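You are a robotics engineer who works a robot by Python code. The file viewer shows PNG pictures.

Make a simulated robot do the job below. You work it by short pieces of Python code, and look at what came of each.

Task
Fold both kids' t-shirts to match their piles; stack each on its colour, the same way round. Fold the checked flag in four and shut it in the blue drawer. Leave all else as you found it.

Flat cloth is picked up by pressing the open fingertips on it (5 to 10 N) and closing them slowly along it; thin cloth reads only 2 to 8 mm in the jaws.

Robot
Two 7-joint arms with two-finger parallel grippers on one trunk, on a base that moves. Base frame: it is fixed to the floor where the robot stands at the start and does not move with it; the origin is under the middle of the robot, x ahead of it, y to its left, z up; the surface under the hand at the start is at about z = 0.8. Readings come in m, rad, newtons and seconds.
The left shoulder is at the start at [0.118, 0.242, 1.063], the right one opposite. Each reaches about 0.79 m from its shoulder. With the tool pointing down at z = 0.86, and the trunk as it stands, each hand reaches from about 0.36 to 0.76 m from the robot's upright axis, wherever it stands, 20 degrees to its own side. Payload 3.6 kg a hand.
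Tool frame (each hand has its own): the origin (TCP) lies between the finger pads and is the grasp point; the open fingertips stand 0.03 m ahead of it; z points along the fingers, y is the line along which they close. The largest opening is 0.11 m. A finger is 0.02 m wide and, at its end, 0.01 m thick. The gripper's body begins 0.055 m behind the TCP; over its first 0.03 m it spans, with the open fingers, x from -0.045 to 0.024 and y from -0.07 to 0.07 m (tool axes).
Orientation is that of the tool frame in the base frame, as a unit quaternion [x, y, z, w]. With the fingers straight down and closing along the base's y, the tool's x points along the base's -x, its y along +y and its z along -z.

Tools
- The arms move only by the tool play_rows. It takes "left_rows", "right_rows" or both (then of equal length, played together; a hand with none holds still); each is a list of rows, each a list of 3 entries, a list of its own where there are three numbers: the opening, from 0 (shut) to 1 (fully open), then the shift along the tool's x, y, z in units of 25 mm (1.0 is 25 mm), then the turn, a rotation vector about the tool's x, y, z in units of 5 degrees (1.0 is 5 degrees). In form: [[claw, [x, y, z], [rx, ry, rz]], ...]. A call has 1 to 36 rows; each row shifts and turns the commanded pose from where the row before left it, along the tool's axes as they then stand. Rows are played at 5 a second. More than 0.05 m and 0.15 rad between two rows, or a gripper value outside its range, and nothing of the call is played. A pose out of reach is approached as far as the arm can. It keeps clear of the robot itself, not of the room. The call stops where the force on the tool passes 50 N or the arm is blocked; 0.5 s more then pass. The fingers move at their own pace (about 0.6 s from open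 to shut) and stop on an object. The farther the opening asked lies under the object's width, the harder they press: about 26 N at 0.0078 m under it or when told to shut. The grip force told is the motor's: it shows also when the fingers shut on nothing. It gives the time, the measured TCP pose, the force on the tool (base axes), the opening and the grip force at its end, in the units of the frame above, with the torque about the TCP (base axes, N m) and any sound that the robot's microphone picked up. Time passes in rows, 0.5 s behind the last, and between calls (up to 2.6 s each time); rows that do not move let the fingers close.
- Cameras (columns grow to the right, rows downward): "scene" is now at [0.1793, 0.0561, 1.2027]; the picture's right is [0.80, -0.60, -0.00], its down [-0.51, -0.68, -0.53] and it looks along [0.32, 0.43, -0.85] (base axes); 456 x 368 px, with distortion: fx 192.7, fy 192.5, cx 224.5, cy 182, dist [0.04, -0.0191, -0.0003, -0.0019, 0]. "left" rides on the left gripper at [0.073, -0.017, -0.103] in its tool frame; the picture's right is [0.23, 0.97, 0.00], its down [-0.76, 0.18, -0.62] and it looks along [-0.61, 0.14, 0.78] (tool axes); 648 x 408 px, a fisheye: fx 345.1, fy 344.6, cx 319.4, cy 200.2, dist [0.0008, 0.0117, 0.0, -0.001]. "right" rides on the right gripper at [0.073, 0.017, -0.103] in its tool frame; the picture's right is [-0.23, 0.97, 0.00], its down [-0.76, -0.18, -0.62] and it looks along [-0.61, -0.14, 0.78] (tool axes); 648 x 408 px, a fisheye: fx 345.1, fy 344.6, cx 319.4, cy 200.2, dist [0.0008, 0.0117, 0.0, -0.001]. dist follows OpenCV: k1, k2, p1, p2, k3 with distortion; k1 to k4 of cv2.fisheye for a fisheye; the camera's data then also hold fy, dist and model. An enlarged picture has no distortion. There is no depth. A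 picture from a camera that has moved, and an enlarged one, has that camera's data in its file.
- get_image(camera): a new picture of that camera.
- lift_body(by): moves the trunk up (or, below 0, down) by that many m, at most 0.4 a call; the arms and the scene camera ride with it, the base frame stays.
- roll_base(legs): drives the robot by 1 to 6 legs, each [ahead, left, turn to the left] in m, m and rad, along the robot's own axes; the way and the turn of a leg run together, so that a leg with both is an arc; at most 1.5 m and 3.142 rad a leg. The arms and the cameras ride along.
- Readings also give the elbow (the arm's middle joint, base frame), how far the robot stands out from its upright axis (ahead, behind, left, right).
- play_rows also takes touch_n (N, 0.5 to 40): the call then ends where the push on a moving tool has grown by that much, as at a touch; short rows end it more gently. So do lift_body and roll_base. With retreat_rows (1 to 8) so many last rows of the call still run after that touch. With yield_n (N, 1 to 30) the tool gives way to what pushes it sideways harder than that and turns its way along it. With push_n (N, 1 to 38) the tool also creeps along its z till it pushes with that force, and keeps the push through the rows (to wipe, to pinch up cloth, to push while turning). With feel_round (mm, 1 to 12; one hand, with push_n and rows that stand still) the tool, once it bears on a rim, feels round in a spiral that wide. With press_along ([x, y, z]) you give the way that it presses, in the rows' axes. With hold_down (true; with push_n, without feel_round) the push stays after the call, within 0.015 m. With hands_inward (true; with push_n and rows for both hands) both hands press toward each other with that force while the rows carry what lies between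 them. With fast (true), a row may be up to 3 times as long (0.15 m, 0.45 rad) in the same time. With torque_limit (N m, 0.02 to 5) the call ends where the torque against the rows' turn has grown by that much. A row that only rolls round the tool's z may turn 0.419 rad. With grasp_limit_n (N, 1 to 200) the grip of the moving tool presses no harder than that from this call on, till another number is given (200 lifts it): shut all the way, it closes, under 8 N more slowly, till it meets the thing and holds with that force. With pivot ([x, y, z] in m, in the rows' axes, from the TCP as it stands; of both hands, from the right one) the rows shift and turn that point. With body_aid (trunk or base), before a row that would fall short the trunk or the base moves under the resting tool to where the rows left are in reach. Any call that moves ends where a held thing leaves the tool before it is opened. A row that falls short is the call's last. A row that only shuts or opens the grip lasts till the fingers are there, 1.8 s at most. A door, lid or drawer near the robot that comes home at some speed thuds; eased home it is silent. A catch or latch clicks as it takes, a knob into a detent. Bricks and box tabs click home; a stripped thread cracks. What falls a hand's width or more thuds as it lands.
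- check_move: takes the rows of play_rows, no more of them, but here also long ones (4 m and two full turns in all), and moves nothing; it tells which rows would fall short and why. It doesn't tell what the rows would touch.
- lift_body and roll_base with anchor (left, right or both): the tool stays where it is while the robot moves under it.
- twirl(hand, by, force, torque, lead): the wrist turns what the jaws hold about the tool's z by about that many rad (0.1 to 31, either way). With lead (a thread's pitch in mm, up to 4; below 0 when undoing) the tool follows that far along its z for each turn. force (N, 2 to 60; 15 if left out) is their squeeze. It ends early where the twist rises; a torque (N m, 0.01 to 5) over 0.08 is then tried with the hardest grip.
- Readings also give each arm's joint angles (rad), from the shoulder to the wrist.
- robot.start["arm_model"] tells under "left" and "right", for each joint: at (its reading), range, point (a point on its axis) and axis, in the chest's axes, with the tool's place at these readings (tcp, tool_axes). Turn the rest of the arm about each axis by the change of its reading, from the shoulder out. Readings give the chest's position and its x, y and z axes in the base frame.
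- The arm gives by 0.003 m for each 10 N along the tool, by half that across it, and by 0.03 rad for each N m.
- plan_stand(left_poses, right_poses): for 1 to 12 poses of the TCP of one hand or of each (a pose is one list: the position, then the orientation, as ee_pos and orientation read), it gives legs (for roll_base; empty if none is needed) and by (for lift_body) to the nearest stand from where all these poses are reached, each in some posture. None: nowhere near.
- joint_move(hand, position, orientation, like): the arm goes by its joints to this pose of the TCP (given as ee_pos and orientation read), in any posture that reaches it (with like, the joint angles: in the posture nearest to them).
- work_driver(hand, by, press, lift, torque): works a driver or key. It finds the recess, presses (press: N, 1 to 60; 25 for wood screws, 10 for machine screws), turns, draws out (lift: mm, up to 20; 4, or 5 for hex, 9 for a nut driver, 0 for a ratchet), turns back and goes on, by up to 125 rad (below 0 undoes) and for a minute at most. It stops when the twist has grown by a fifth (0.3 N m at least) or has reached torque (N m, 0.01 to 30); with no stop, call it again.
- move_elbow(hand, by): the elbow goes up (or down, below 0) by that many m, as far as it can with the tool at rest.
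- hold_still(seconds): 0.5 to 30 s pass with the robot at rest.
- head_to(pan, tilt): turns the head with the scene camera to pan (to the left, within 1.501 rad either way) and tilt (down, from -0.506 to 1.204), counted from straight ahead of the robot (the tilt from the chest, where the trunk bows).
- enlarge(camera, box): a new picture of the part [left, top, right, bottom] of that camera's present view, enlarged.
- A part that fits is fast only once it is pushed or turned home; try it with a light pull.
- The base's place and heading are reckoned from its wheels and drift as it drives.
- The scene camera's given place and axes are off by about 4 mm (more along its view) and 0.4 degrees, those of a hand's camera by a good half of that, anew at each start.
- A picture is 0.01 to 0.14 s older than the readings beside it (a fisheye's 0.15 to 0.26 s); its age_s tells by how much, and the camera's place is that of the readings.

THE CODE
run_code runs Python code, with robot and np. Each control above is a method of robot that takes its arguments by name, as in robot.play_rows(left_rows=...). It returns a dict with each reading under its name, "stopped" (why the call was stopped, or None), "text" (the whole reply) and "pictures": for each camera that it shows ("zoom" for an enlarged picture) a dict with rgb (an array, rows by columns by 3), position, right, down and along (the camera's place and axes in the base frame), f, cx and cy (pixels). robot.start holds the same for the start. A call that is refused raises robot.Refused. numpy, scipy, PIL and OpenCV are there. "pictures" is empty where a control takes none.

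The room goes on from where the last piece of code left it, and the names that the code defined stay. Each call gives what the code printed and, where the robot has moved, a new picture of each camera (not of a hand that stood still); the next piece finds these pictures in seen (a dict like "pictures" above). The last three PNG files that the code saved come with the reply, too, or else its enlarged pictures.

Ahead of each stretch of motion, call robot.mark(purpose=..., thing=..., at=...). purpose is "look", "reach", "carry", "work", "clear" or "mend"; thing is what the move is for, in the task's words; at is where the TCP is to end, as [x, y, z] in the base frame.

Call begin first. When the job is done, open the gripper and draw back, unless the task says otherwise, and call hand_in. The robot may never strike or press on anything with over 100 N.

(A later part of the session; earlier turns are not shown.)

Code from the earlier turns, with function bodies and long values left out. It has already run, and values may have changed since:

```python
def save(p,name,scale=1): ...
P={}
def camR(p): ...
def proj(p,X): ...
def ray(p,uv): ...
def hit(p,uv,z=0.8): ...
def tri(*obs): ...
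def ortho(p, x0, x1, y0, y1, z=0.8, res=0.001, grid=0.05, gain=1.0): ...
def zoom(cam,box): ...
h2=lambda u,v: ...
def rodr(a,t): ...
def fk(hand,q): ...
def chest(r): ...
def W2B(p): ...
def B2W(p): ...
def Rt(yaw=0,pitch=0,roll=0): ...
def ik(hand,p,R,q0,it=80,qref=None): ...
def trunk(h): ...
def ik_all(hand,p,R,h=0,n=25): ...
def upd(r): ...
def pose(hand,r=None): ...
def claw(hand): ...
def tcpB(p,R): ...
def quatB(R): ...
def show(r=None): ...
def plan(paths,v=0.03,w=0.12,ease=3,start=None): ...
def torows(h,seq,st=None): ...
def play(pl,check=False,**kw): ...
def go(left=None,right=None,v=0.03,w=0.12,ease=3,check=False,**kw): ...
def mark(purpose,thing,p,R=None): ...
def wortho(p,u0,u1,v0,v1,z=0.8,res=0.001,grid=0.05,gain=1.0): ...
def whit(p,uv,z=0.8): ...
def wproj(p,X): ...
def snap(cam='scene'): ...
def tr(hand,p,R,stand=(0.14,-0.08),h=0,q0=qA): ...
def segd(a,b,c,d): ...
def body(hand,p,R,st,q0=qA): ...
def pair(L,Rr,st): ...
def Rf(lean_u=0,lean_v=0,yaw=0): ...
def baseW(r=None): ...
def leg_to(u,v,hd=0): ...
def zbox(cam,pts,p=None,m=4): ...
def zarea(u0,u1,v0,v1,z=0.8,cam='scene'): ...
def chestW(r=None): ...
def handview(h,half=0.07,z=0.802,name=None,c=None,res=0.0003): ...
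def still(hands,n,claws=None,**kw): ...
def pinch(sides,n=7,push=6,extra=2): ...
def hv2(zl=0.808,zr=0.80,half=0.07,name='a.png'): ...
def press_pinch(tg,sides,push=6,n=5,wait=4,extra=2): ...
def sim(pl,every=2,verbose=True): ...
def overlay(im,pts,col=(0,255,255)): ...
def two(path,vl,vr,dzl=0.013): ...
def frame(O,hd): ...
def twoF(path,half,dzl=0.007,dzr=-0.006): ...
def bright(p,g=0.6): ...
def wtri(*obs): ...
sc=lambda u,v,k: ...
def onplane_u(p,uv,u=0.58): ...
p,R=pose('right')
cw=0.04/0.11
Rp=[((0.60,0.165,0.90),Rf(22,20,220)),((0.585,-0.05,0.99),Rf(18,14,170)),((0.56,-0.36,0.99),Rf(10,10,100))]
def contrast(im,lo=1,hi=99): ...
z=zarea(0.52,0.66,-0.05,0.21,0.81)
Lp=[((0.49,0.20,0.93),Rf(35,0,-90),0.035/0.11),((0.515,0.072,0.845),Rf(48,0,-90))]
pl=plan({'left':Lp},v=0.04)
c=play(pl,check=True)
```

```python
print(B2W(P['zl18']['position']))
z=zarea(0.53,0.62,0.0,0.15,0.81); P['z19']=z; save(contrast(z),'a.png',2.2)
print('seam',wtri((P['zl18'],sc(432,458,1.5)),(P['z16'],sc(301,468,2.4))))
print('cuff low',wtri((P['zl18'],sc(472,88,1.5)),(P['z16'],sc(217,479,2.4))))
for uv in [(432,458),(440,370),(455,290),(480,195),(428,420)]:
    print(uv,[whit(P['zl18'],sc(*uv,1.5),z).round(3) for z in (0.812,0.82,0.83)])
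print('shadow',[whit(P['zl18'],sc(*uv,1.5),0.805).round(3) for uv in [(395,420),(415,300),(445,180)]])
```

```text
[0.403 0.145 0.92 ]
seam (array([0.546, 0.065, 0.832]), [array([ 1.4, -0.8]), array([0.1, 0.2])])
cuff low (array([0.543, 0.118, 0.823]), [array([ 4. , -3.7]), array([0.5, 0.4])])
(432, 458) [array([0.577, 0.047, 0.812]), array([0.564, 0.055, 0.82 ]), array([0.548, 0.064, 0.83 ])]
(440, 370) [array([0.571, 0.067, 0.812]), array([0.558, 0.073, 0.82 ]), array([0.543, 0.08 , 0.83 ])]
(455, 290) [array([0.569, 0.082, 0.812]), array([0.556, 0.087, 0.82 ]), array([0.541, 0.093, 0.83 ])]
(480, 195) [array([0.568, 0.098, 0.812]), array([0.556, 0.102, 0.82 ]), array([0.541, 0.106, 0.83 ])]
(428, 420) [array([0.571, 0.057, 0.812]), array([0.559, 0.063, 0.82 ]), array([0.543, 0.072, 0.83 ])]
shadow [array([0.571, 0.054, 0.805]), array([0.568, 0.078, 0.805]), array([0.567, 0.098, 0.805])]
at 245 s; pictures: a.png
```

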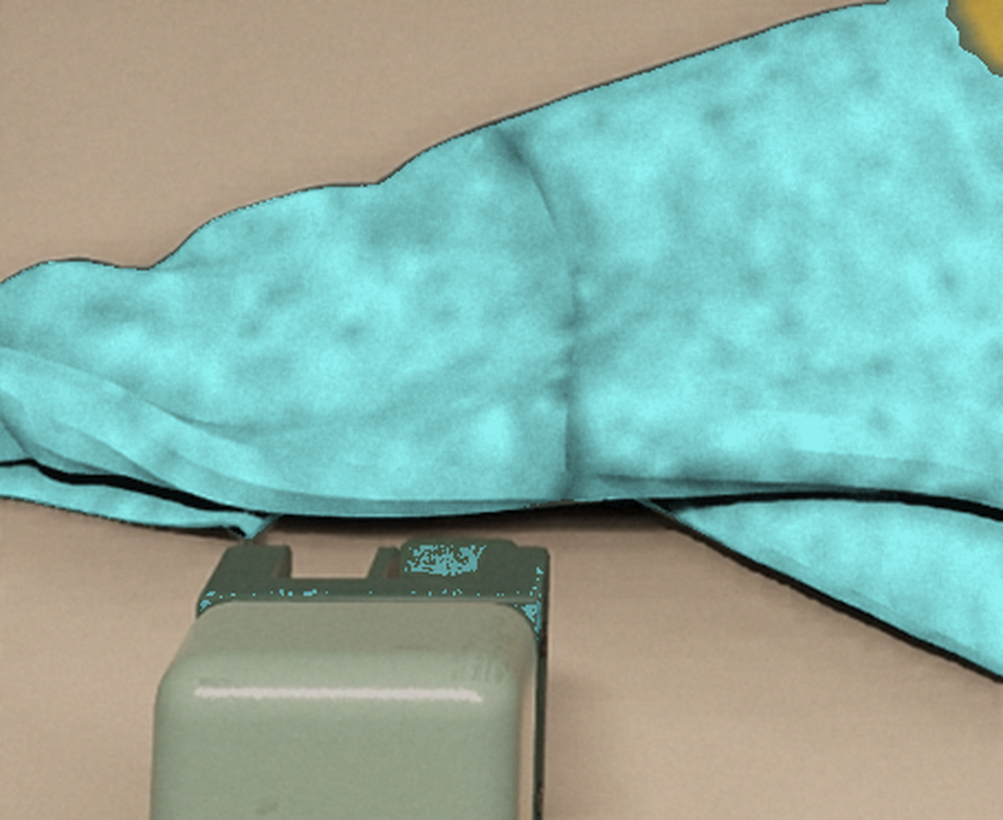

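```python
Rg=Rf(53,0,-90); w_=0.028
def lowtip(u,v,z,R,w): 
    y=R[:,1]*np.sign(R[2,1]); return np.array([u,v,z])+y*w/2
mark('reach','teal t-shirt, left shoulder',lowtip(0.572,0.076,0.815,Rg,w_),Rg)
r=go(left=[(lowtip(0.548,0.076,0.8155,Rg,w_),Rg,w_/0.11)],v=0.012,ease=1,touch_n=3); show()
P['zl20']=zoom('left',[220,40,440,240]); save(bright(P['zl20'],0.6),'a.png',1.5)
```

```text
t 247.2 stopped None base [0.068, 0.0045, 0.164] chest [0.1085, 0.0149, 1.2408]
  left tip [0.557 0.076 0.827] z [ 0.8  0.  -0.6] x [-0.  1. -0.] w 0.0297 gf 0.0 F [1.2, 0.0, 0.1] q [ 0.93  0.47 -1.69  1.84  0.36 -1.68  0.65] el [0.34 0.35 1.04]
  right tip [ 0.559 -0.361  0.989] z [ 0.18  0.17 -0.97] x [ 0.17 -0.98 -0.14] w 0.0405 gf 0.0 F [0.7, -1.1, -0.3] q [ 0.77  0.96 -0.45  1.79  1.95 -2.11 -0.53] el [ 0.26 -0.49  1.11]
  >> ["left joints allow a turn about the tool's z of: [4.363, -3.665]"]
at 247 s; pictures: scene, left, a.png
```

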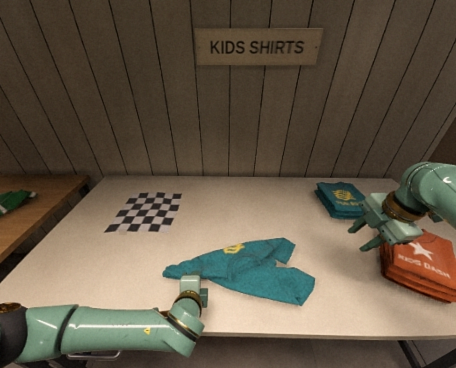

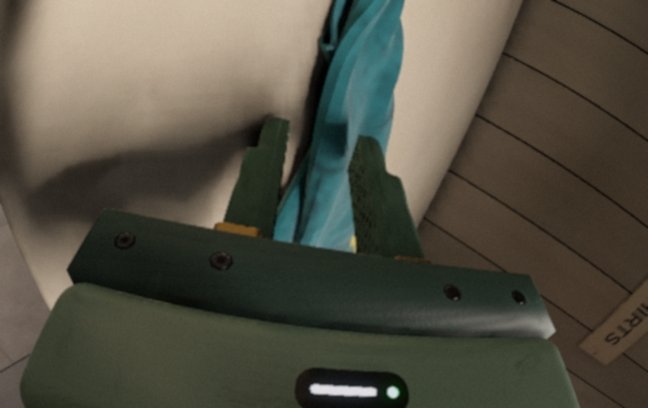

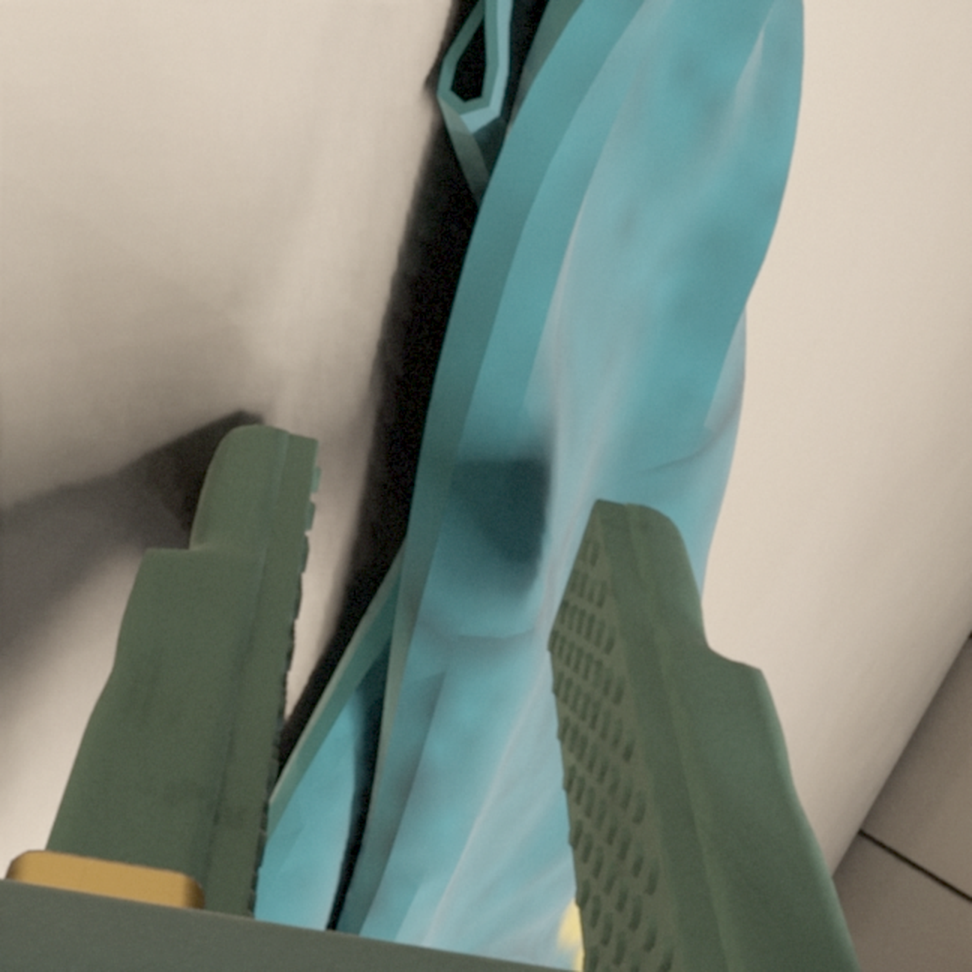

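```python
print('seam',wtri((P['zl18'],sc(432,458,1.5)),(P['zl20'],sc(413,613,1.5))))
print('cuff low',wtri((P['zl18'],sc(470,88,1.5)),(P['zl20'],sc(438,92,1.5))))
print('shadow tip',wtri((P['zl18'],sc(463,85,1.5)),(P['zl20'],sc(425,90,1.5))))
print('seam top',wtri((P['zl18'],sc(650,362,1.5)),(P['zl20'],sc(705,450,1.5))))
for uv in [(413,613),(415,480),(435,370),(400,555)]:
    print(uv,[whit(P['zl20'],sc(*uv,1.5),z).round(3) for z in (0.812,0.82,0.828)])
print(wproj(P['zl20'],np.array([lowtip(0.548,0.086,0.8155,Rg,0)]))*1.5)
```

```text
seam (array([0.588, 0.042, 0.806]), [array([ 5. , -0.1]), array([-7. ,  0.4])])
cuff low (array([0.6  , 0.107, 0.784]), [array([ 3.8, -0.4]), array([-5.5,  0.6])])
shadow tip (array([0.597, 0.107, 0.784]), [array([ 3.2, -0.1]), array([-4.6,  0.2])])
seam top (array([0.642, 0.061, 0.821]), [array([ 4.3, -1.8]), array([-5.8,  2.6])])
(413, 613) [array([0.582, 0.048, 0.812]), array([0.568, 0.058, 0.82 ]), array([0.554, 0.068, 0.828])]
(415, 480) [array([0.573, 0.071, 0.812]), array([0.56 , 0.079, 0.82 ]), array([0.547, 0.086, 0.828])]
(435, 370) [array([0.572, 0.086, 0.812]), array([0.559, 0.092, 0.82 ]), array([0.546, 0.098, 0.828])]
(400, 555) [array([0.574, 0.06 , 0.812]), array([0.561, 0.068, 0.82 ]), array([0.548, 0.077, 0.828])]
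[[327.505 426.184]]
at 247 s; pictures: none, as the robot has not moved
```

```python
r=go(left=[(lowtip(0.577,0.076,0.8135,Rg,w_),Rg,w_/0.11)],v=0.008,ease=1,touch_n=4); show()
P['zl21']=zoom('left',[220,40,440,240]); save(bright(P['zl21'],0.6),'a.png',1.5)
```

```text
t 249.2 stopped stopped in row 5 (left hand): the force on the tool changed by as much as was asked; the commanded pose now lies on the row's line, as far along as the tool got base [0.0681, 0.0045, 0.164] chest [0.1082, 0.0149, 1.2419]
  left tip [0.582 0.076 0.826] z [ 0.8  0.  -0.6] x [-0.  1. -0.] w 0.0294 gf 0.1 F [1.8, 0.2, 2.0] q [ 0.98  0.45 -1.7   1.77  0.37 -1.59  0.62] el [0.35 0.35 1.05]
  right tip [ 0.559 -0.361  0.989] z [ 0.18  0.17 -0.97] x [ 0.17 -0.98 -0.14] w 0.0405 gf 0.0 F [0.4, -1.1, -0.1] q [ 0.77  0.96 -0.45  1.78  1.94 -2.11 -0.53] el [ 0.26 -0.49  1.11]
  >> ["left joints allow a turn about the tool's z of: [4.363, -3.665]", "stopped in row 5 (left hand): the force on the tool changed by as much as was asked; the commanded pose now lies on the row's line, as far along as the tool got"]
at 250 s; pictures: scene, left, a.png
```

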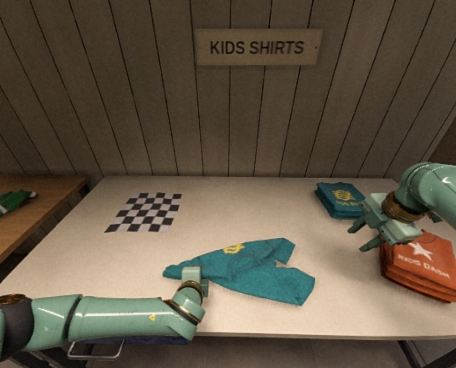

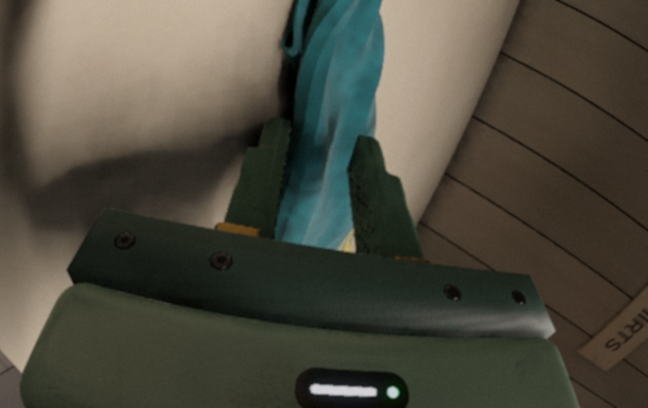

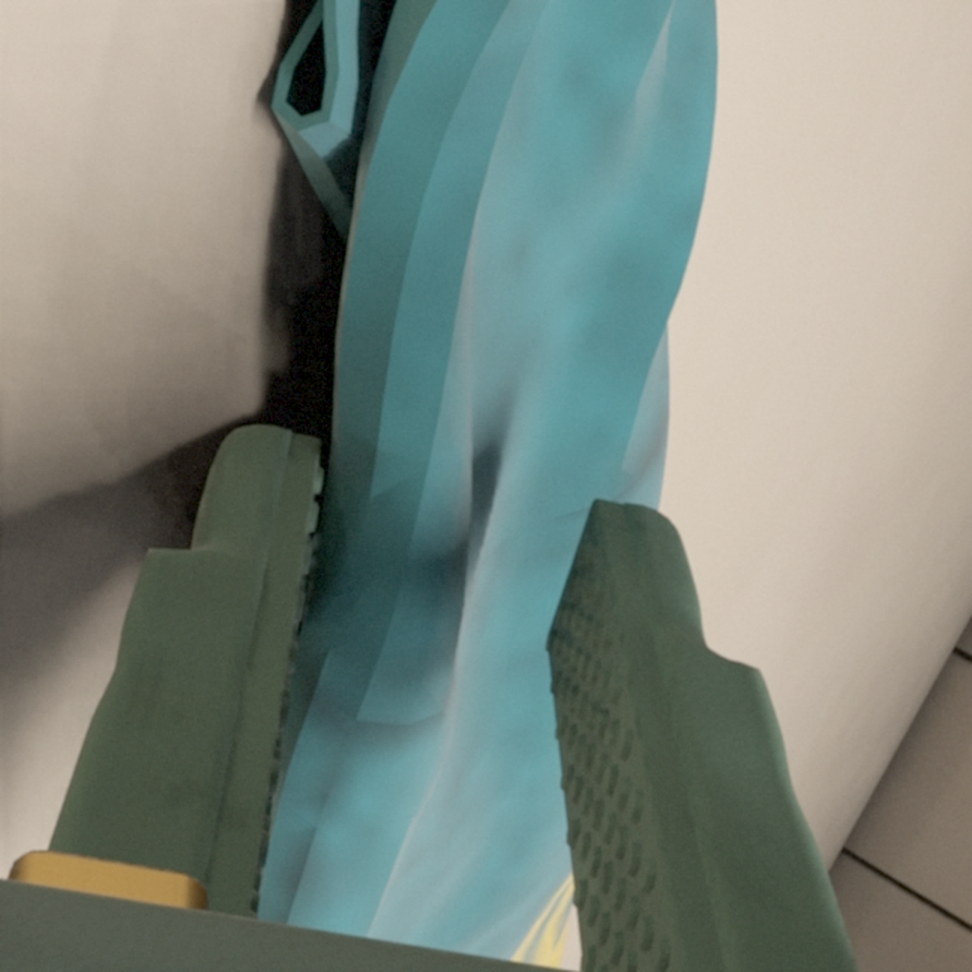

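```python
p,R=pose('left')
pl={'left':[(p+[0.004,0,0.001],Rg,w_/0.11),(p+[0.009,0,0.001],Rg,w_/0.11),(p+[0.011,0,-0.001],Rg,0.022/0.11),(p+[0.011,0,-0.003],Rg,0.017/0.11),(p+[0.011,0,-0.004],Rg,0.012/0.11),(p+[0.011,0,-0.004],Rg,0),(p+[0.011,0,-0.004],Rg,0)]}
r=play(pl); show()
P['zl22']=zoom('left',[220,40,440,240]); save(bright(P['zl22'],0.6),'a.png',1.5)
```

```text
t 256.2 stopped None base [0.068, 0.0045, 0.164] chest [0.1082, 0.015, 1.2419]
  left tip [0.593 0.076 0.821] z [ 0.8 -0.  -0.6] x [ 0.  1. -0.] w 0.0036 gf 5.4 F [1.2, -0.2, 0.0] q [ 0.99  0.44 -1.7   1.72  0.36 -1.54  0.59] el [0.36 0.34 1.05]
  right tip [ 0.559 -0.361  0.989] z [ 0.18  0.17 -0.97] x [ 0.17 -0.98 -0.14] w 0.0405 gf 0.0 F [0.6, -1.2, -0.1] q [ 0.77  0.96 -0.45  1.78  1.94 -2.11 -0.53] el [ 0.26 -0.49  1.11]
  >> ["left joints allow a turn about the tool's z of: [4.363, -3.665]"]
at 256 s; pictures: scene, left, a.png
```

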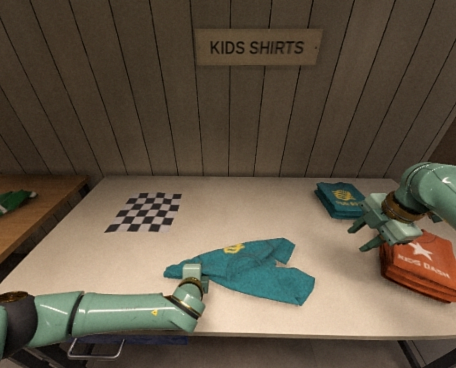

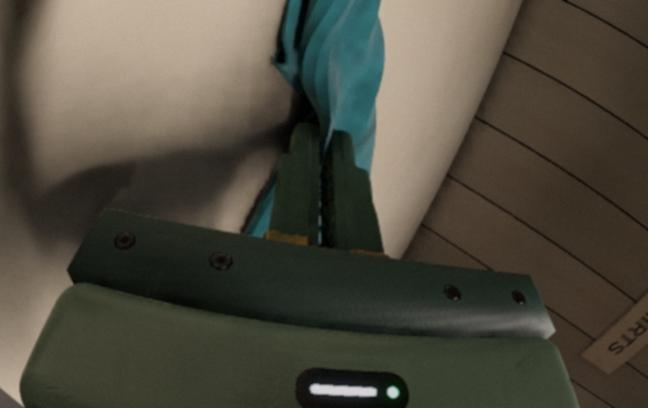

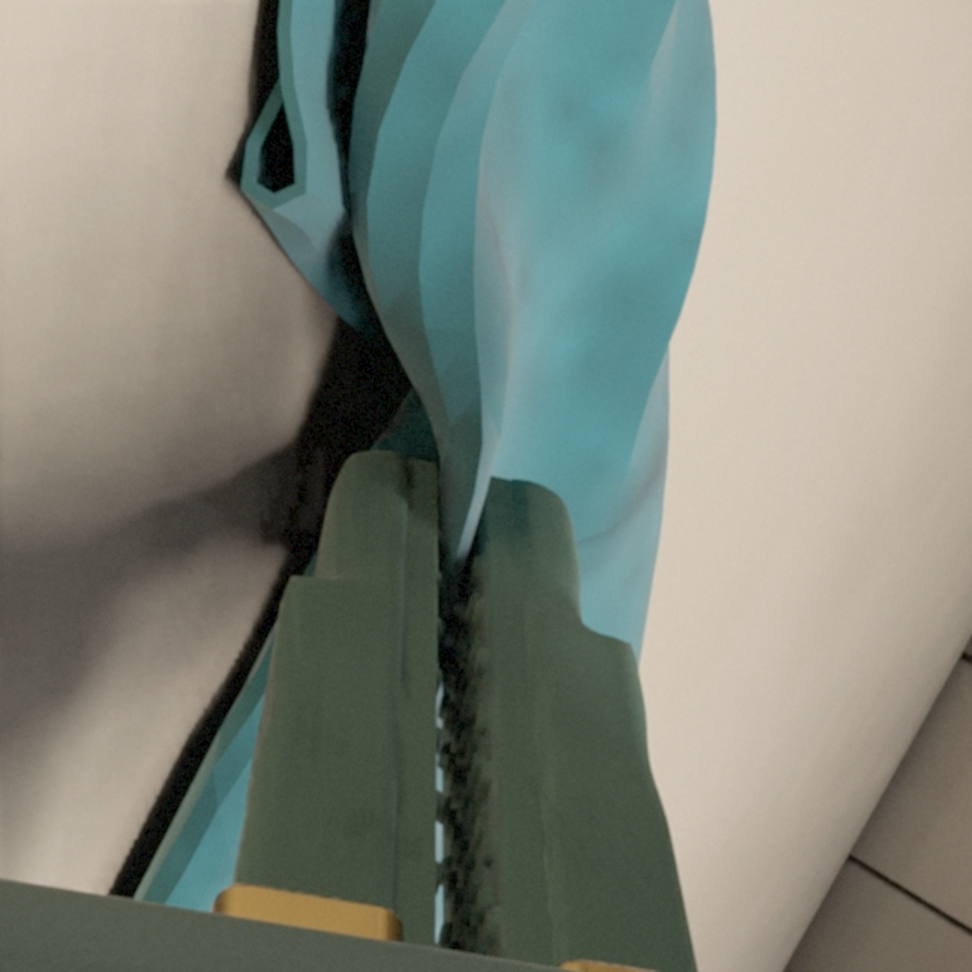

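```python
mark('work','teal t-shirt, lift the left shoulder',(0.61,0.07,0.93),Rf(30,0,-90))
r=go(left=[((0.597,0.075,0.86),Rf(44,0,-90)),((0.61,0.07,0.93),Rf(30,0,-90))],v=0.02,ease=2); show()
z=zarea(0.46,0.76,-0.32,0.2,0.86); P['z23']=z; save(bright(z,0.6),'a.png',2.4)
P['zr23']=zoom('right',[200,55,460,260]); save(contrast(P['zr23']),'b.png',1.4)
```

```text
t 258.1 stopped None base [0.068, 0.0045, 0.164] chest [0.1084, 0.0149, 1.242]
  left tip [0.61 0.07 0.93] z [ 0.5   0.   -0.86] x [-0.  1.  0.] w 0.0036 gf 5.5 F [0.5, -0.3, -0.5] q [ 1.27  0.44 -1.46  1.78  1.23 -1.76  0.32] el [0.4  0.34 1.13]
  right tip [ 0.559 -0.361  0.989] z [ 0.18  0.17 -0.97] x [ 0.17 -0.98 -0.14] w 0.0405 gf 0.0 F [0.5, -0.9, -0.2] q [ 0.77  0.96 -0.45  1.78  1.94 -2.11 -0.53] el [ 0.26 -0.49  1.11]
  >> ["left joints allow a turn about the tool's z of: [3.491, -3.491]"]
at 259 s; pictures: scene, left, a.png, b.png
```

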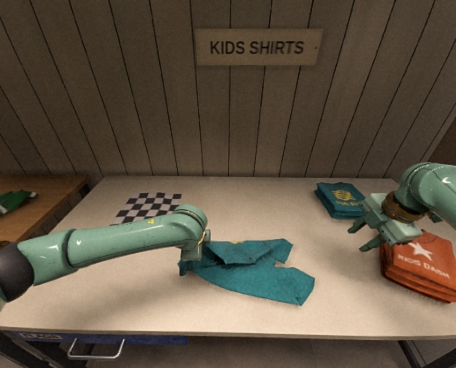

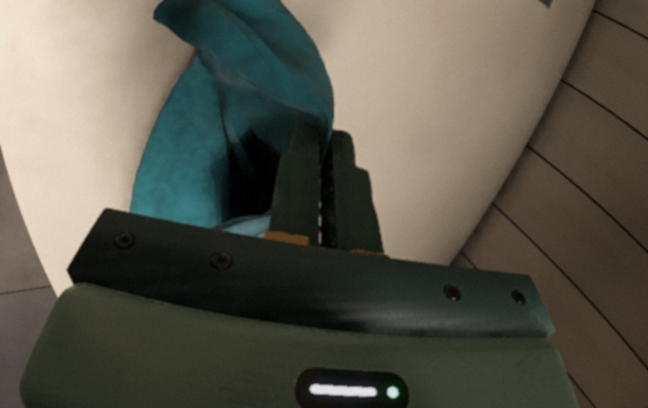

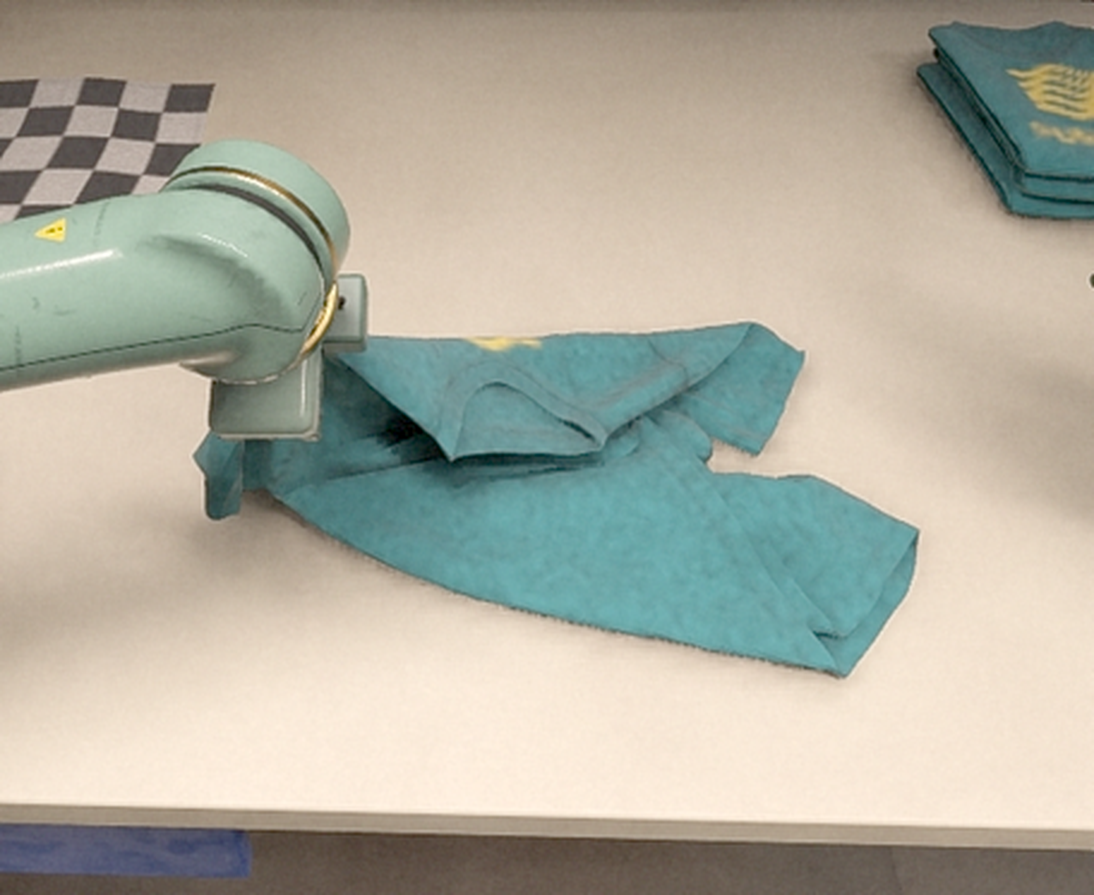

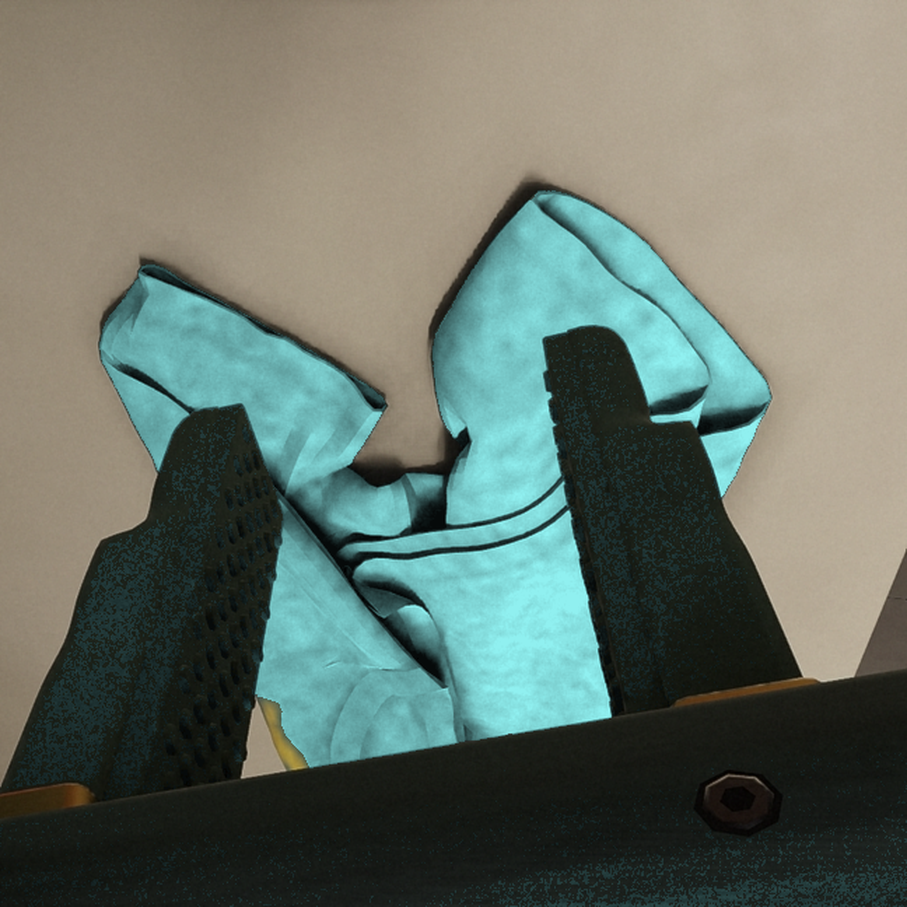

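```python
mark('work','teal t-shirt, lift the left shoulder',(0.63,0.045,1.10),Rf(30,0,-90))
Lp=[((0.62,0.06,1.02),Rf(30,0,-90)),((0.63,0.045,1.10),Rf(30,-8,-90))]
Rp=[((0.54,-0.32,0.97),Rf(30,10,95)),((0.53,-0.25,0.95),Rf(52,5,90))]
pl=plan({'left':Lp,'right':Rp},v=0.02); sim(pl); c=play(pl,check=True)
if 'every row' in c['text']:
    r=play(pl); show()
    z=zbox('scene',[(0.63,0.2,1.12),(0.63,-0.3,1.12),(0.45,0.2,0.8),(0.45,-0.3,0.8)]); P['z24']=z; save(bright(z,0.6),'a.png',2.4)
    P['zr24']=zoom('right',[160,0,520,260]); save(bright(P['zr24'],0.6),'b.png',1.5)
```

```text
{'e': 0.0, 'cl': 0.269, 'mg': 0.131, 'reach': 0.427} {'left': array([ 1.55,  0.41, -1.26,  1.76,  1.65, -1.92,  0.35]), 'right': array([ 0.06,  0.67, -0.32,  2.38,  0.57, -1.48, -0.39])} low elbows {'left': array([0.4 , 0.34, 1.13]), 'right': array([ 0.14, -0.43,  0.99])}
check 12 rows: every row is in reach
t 262.1 stopped None base [0.068, 0.0045, 0.164] chest [0.1081, 0.0152, 1.2421]
  left tip [0.63  0.046 1.1  ] z [ 0.5  -0.13 -0.86] x [ 0.    0.99 -0.14] w 0.0036 gf 5.6 F [0.5, -0.1, -0.6] q [ 1.55  0.42 -1.27  1.77  1.65 -1.91  0.35] el [0.43 0.34 1.21]
  right tip [ 0.53 -0.25  0.95] z [ 0.79  0.05 -0.61] x [-0.   -1.   -0.09] w 0.0405 gf 0.1 F [-0.4, -1.1, -0.5] q [ 0.05  0.66 -0.32  2.39  0.56 -1.48 -0.39] el [ 0.14 -0.43  0.99]
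  >> ["left joints allow a turn about the tool's z of: [3.316, -2.618]", "right joints allow a turn about the tool's z of: [1.745, -3.316]"]
at 262 s; pictures: scene, right, left, a.png, b.png
```

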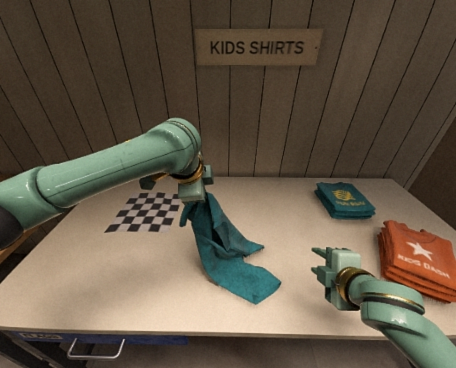

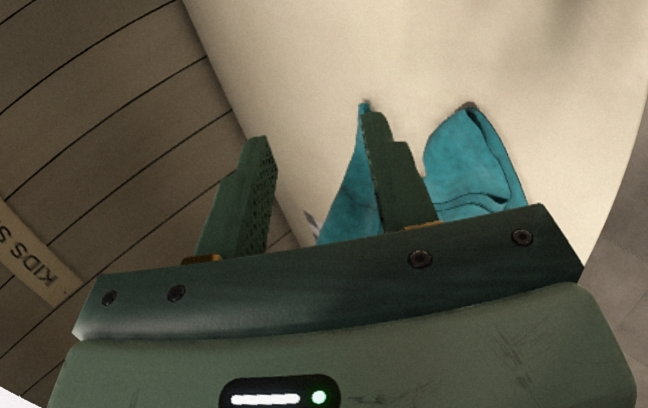

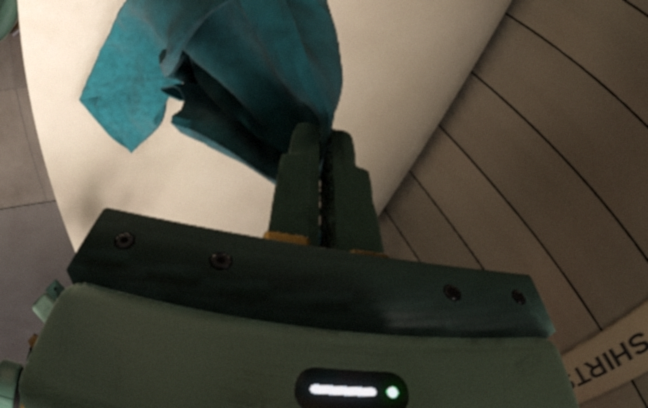

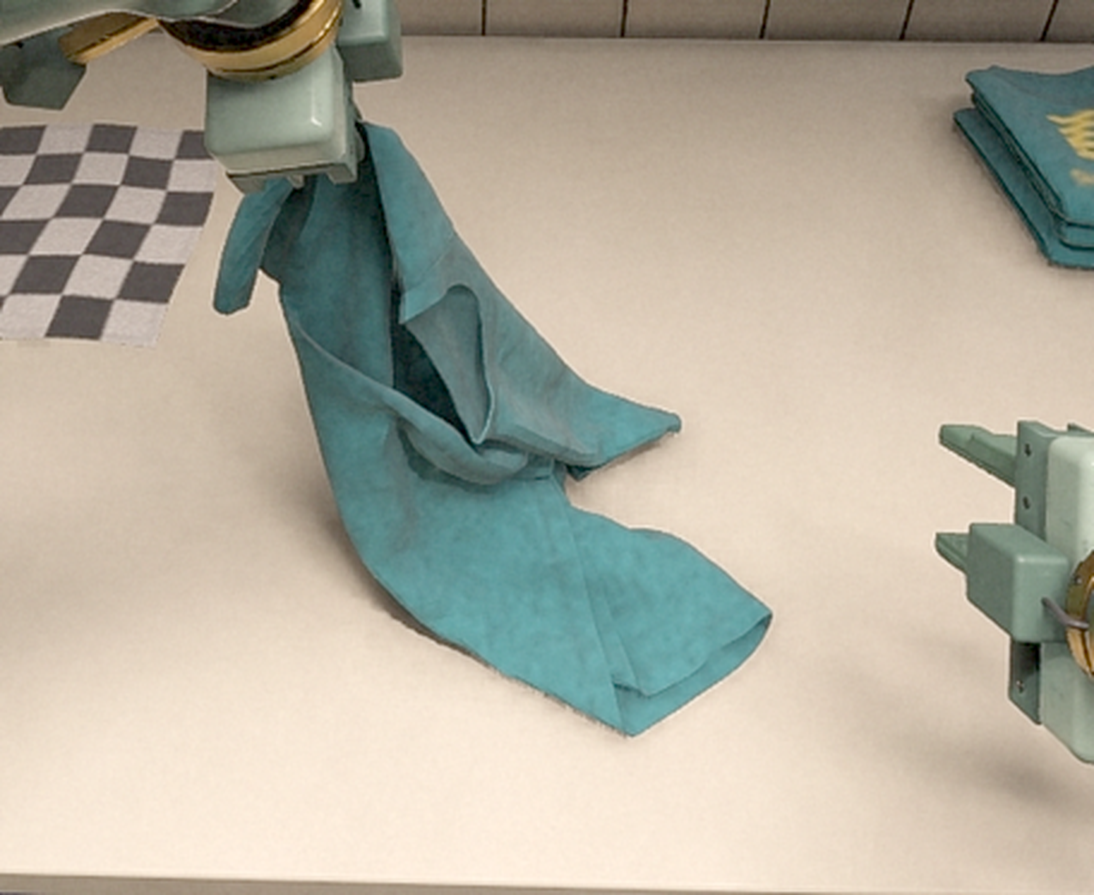

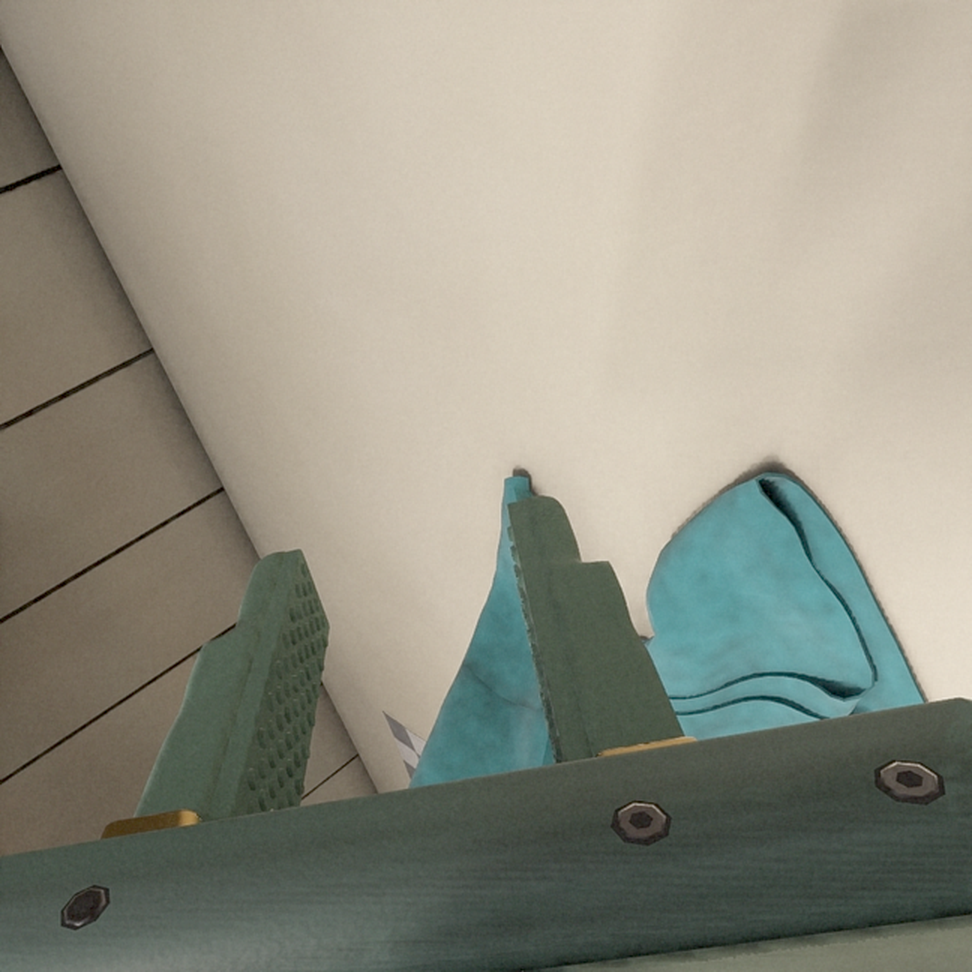

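```python
mark('work','teal t-shirt, hang it by the left shoulder',(0.63,0.03,1.36),Rf(50,0,-90))
Lp=[((0.63,0.02,1.24),Rf(40,-4,-90)),((0.63,0.03,1.37),Rf(52,0,-90))]
Rp=[((0.53,-0.22,1.0),Rf(56,10,90)),((0.53,-0.16,1.07),Rf(62,25,90))]
pl=plan({'left':Lp,'right':Rp},v=0.025); sim(pl); c=play(pl,check=True)
if 'every row' in c['text']:
    r=play(pl); show()
    z=zbox('scene',[(0.63,0.15,1.36),(0.63,-0.15,1.36),(0.6,0.15,0.82),(0.6,-0.15,0.82)]); P['z25']=z; save(bright(z,0.6),'a.png',2.4)
    P['zr25']=zoom('right',[160,0,520,260]); save(bright(P['zr25'],0.6),'b.png',1.5)
```

```text
{'e': 0.021, 'cl': 0.258, 'mg': 0.02, 'reach': 0.47} {'left': array([ 2.08,  0.24, -1.21,  1.55,  1.86, -2.22,  0.4 ]), 'right': array([ 0.24,  0.22, -0.31,  2.49,  0.58, -1.72, -0.32])} low elbows {'left': array([0.43, 0.34, 1.22]), 'right': array([ 0.19, -0.3 ,  0.94])}
check 15 rows: right hand would fall short: row 10, 11, 12, 13 (row 10: joint 4 at its end (1 is at the shoulder); short by 0.004 m and 0.017 rad; the last pose is in reach with the trunk moved by 0.05 m; with body_aid the robot looks for a place from which the rows are in reach)
at 262 s; pictures: scene
```

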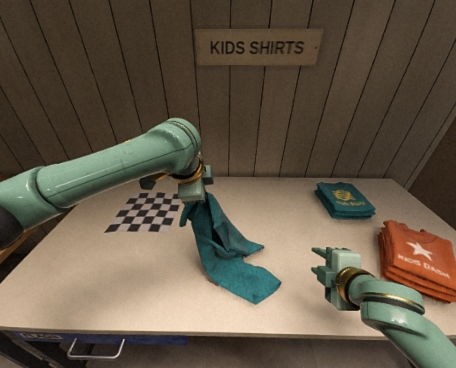

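```python
mark('work','teal t-shirt, hang it by the left shoulder',(0.69,0.02,1.37),Rf(52,0,-90))
Lp=[((0.65,0.02,1.24),Rf(40,-4,-90)),((0.69,0.02,1.37),Rf(52,0,-90))]
Rp=[((0.54,-0.18,1.0),Rf(52,5,45)),((0.56,-0.06,1.07),Rf(55,8,5))]
pl=plan({'left':Lp,'right':Rp},v=0.025); sim(pl); c=play(pl,check=True)
if 'every row' in c['text']:
    r=play(pl); show()
    z=zbox('scene',[(0.69,0.15,1.36),(0.69,-0.15,1.36),(0.66,0.15,0.82),(0.66,-0.15,0.82)]); P['z25']=z; save(bright(z,0.6),'a.png',2.4)
    P['zr25']=zoom('right',[200,0,560,260]); save(np.rot90(bright(P['zr25'],0.6),2),'b.png',1.5)
```

```text
{'e': 0.0, 'cl': 0.207, 'mg': 0.02, 'reach': 0.517} {'left': array([ 2.02,  0.12, -1.16,  1.27,  1.64, -2.08,  0.13]), 'right': array([ 0.29, -0.38, -0.47,  2.27,  0.14, -1.97,  0.76])} low elbows {'left': array([0.43, 0.34, 1.22]), 'right': array([ 0.18, -0.25,  0.93])}
check 16 rows: every row is in reach
t 266.6 stopped None base [0.068, 0.0045, 0.164] chest [0.1083, 0.0152, 1.242]
  left tip [0.692 0.02  1.369] z [ 0.78  0.   -0.62] x [0. 1. 0.] w 0.0036 gf 5.6 F [1.3, -0.1, -0.5] q [ 2.03  0.13 -1.18  1.26  1.66 -2.06  0.12] el [0.42 0.25 1.36]
  right tip [ 0.56  -0.06   1.069] z [ 0.82  0.08 -0.57] x [-0.58  0.02 -0.82] w 0.0405 gf 0.0 F [0.4, -1.1, -0.8] q [ 0.43 -0.16 -0.58  2.27  0.38 -2.15  1.11] el [ 0.25 -0.18  0.96]
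  >> ["left joints allow a turn about the tool's z of: [3.142, -2.793]", "right joints allow a turn about the tool's z of: [0.0, -6.109]"]
at 269 s; pictures: scene, right, left, a.png, b.png
```

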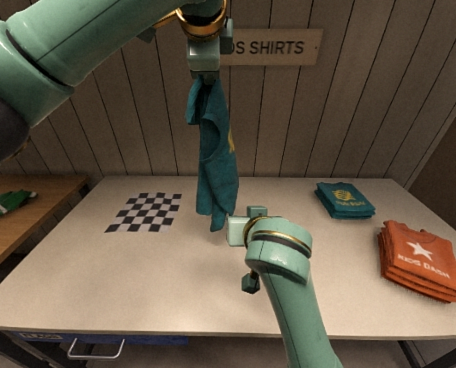

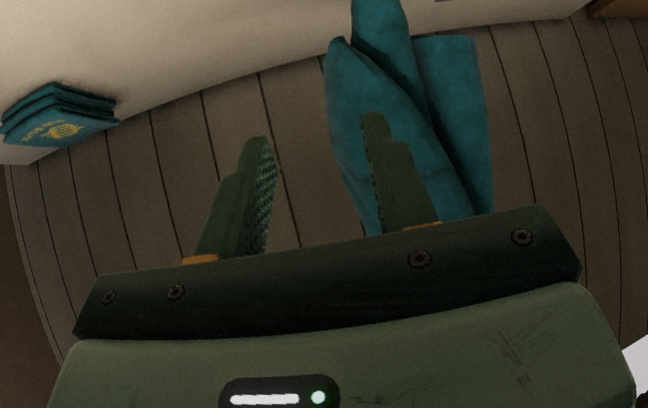

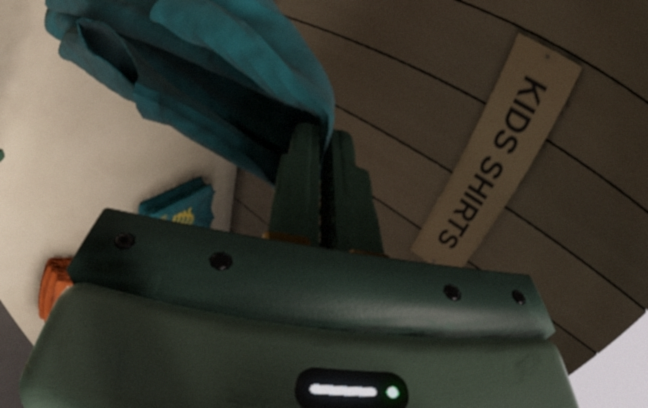

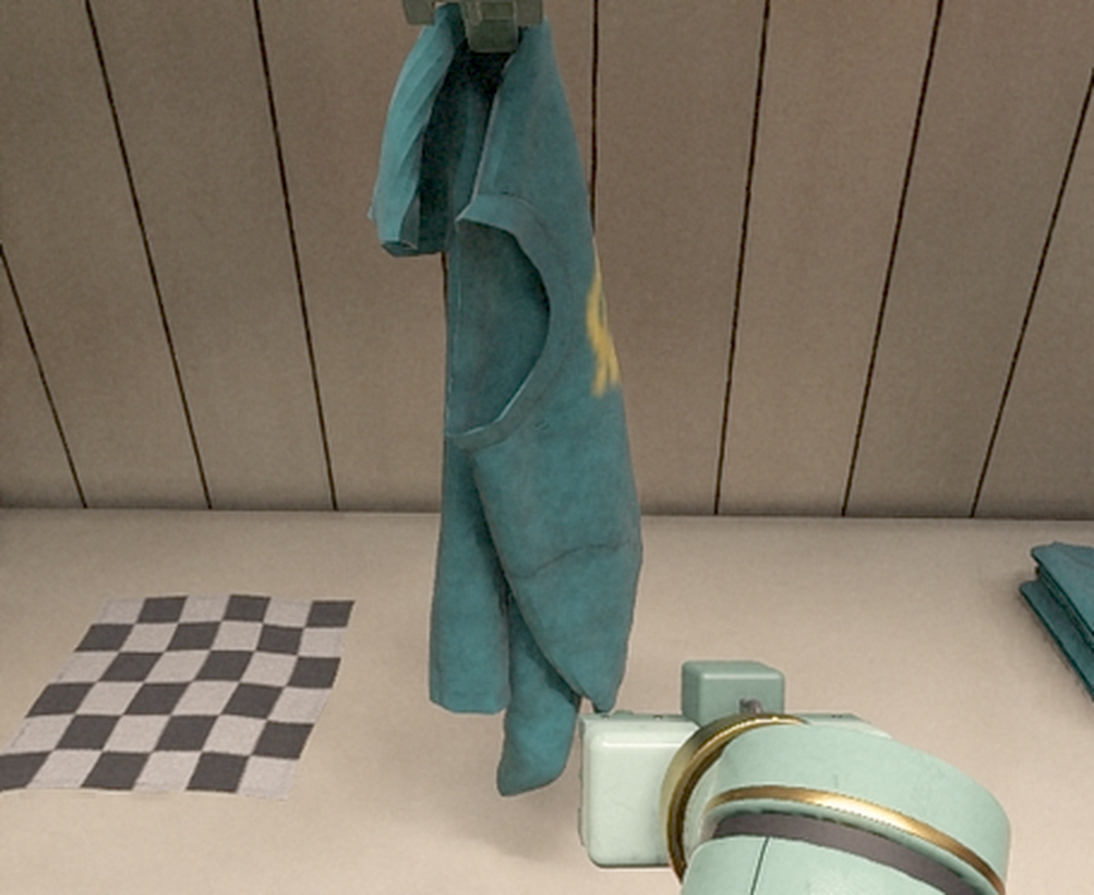

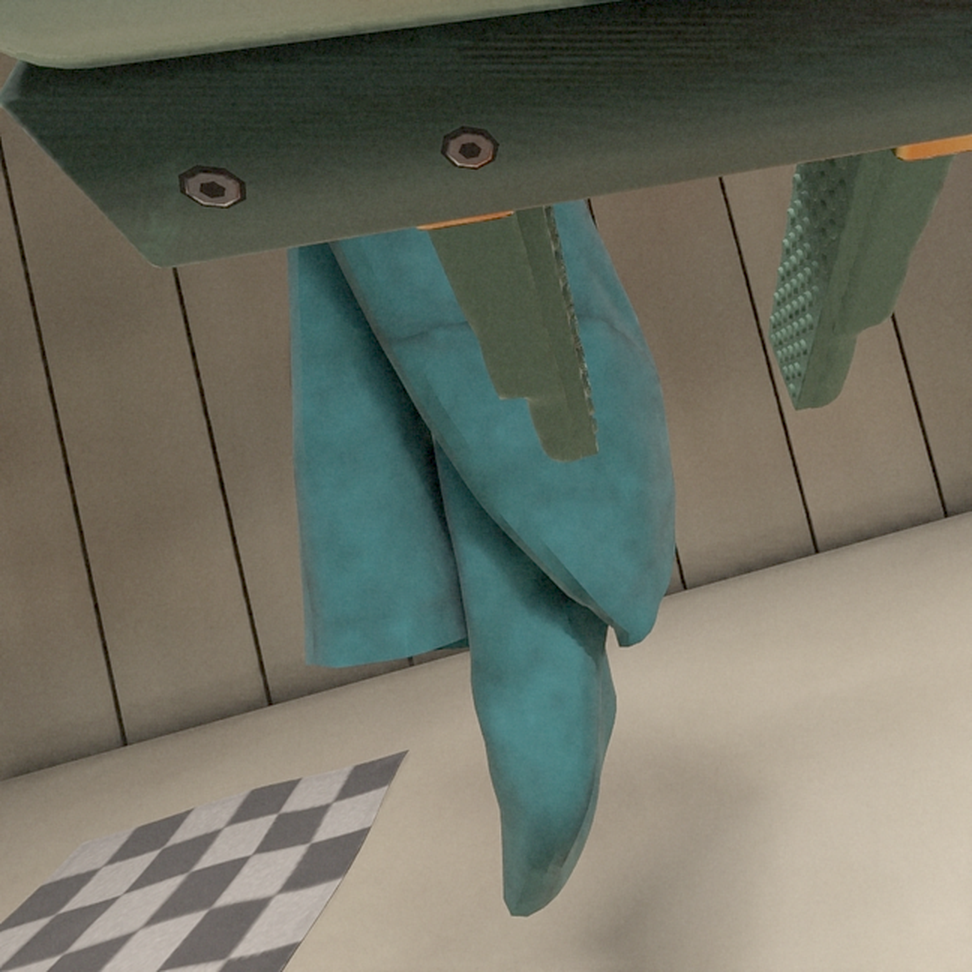

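```python
print('shoulder B',wtri((P['z25'],sc(507,577,2.4)),(P['zr25'],sc(971-385,971-340,1.5))))
mark('reach','teal t-shirt, right shoulder',(0.65,-0.02,1.10),Rf(55,30,0))
Lp=[((0.68,0.03,1.365),Rf(44,0,-35)),((0.67,0.04,1.36),Rf(38,0,25))]
Rp=[((0.56,-0.09,1.08),Rf(50,20,10)),((0.56,-0.10,1.10),Rf(46,35,15))]
pl=plan({'left':Lp,'right':Rp},v=0.025,w=0.12); sim(pl); c=play(pl,check=True)
if 'every row' in c['text']:
    r=play(pl); show()
    z=zbox('scene',[(0.67,0.15,1.36),(0.67,-0.15,1.36),(0.66,0.15,0.85),(0.66,-0.15,0.85)]); P['z26']=z; save(bright(z,0.6),'a.png',2.4)
    P['zr26']=zoom('right',[180,0,480,260]); save(np.rot90(bright(P['zr26'],0.6),2),'b.png',1.5)
```

```text
shoulder B (array([0.647, 0.027, 1.098]), [array([ 0.4, -0.2]), array([ 1.2, -0.6])])
{'e': 0.0, 'cl': 0.208, 'mg': 0.061, 'reach': 0.538} {'left': array([ 2.18,  0.16, -1.36,  1.13,  2.05, -2.07,  2.09]), 'right': array([ 0.47, -0.34, -0.07,  2.37,  0.99, -2.4 ,  1.03])} low elbows {'left': array([0.42, 0.25, 1.36]), 'right': array([ 0.25, -0.18,  0.96])}
check 20 rows: every row is in reach
t 273.8 stopped None base [0.068, 0.0045, 0.164] chest [0.1082, 0.0152, 1.2421]
  left tip [0.67 0.04 1.36] z [ 0.62  0.   -0.79] x [-0.71 -0.43 -0.56] w 0.0036 gf 5.4 F [1.0, -0.2, -0.3] q [ 2.18  0.16 -1.36  1.14  2.05 -2.07  2.1 ] el [0.4  0.26 1.4 ]
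  right tip [ 0.56 -0.1   1.1 ] z [ 0.72  0.4  -0.56] x [-0.67  0.19 -0.72] w 0.0405 gf 0.1 F [0.2, -1.7, 0.3] q [ 0.5  -0.12 -0.18  2.37  1.09 -2.32  1.22] el [ 0.27 -0.2   0.97]
  >> ["left joints allow a turn about the tool's z of: [5.411, -1.396]", "right joints allow a turn about the tool's z of: [0.175, -4.887]"]
at 275 s; pictures: scene, right, left, a.png, b.png
```

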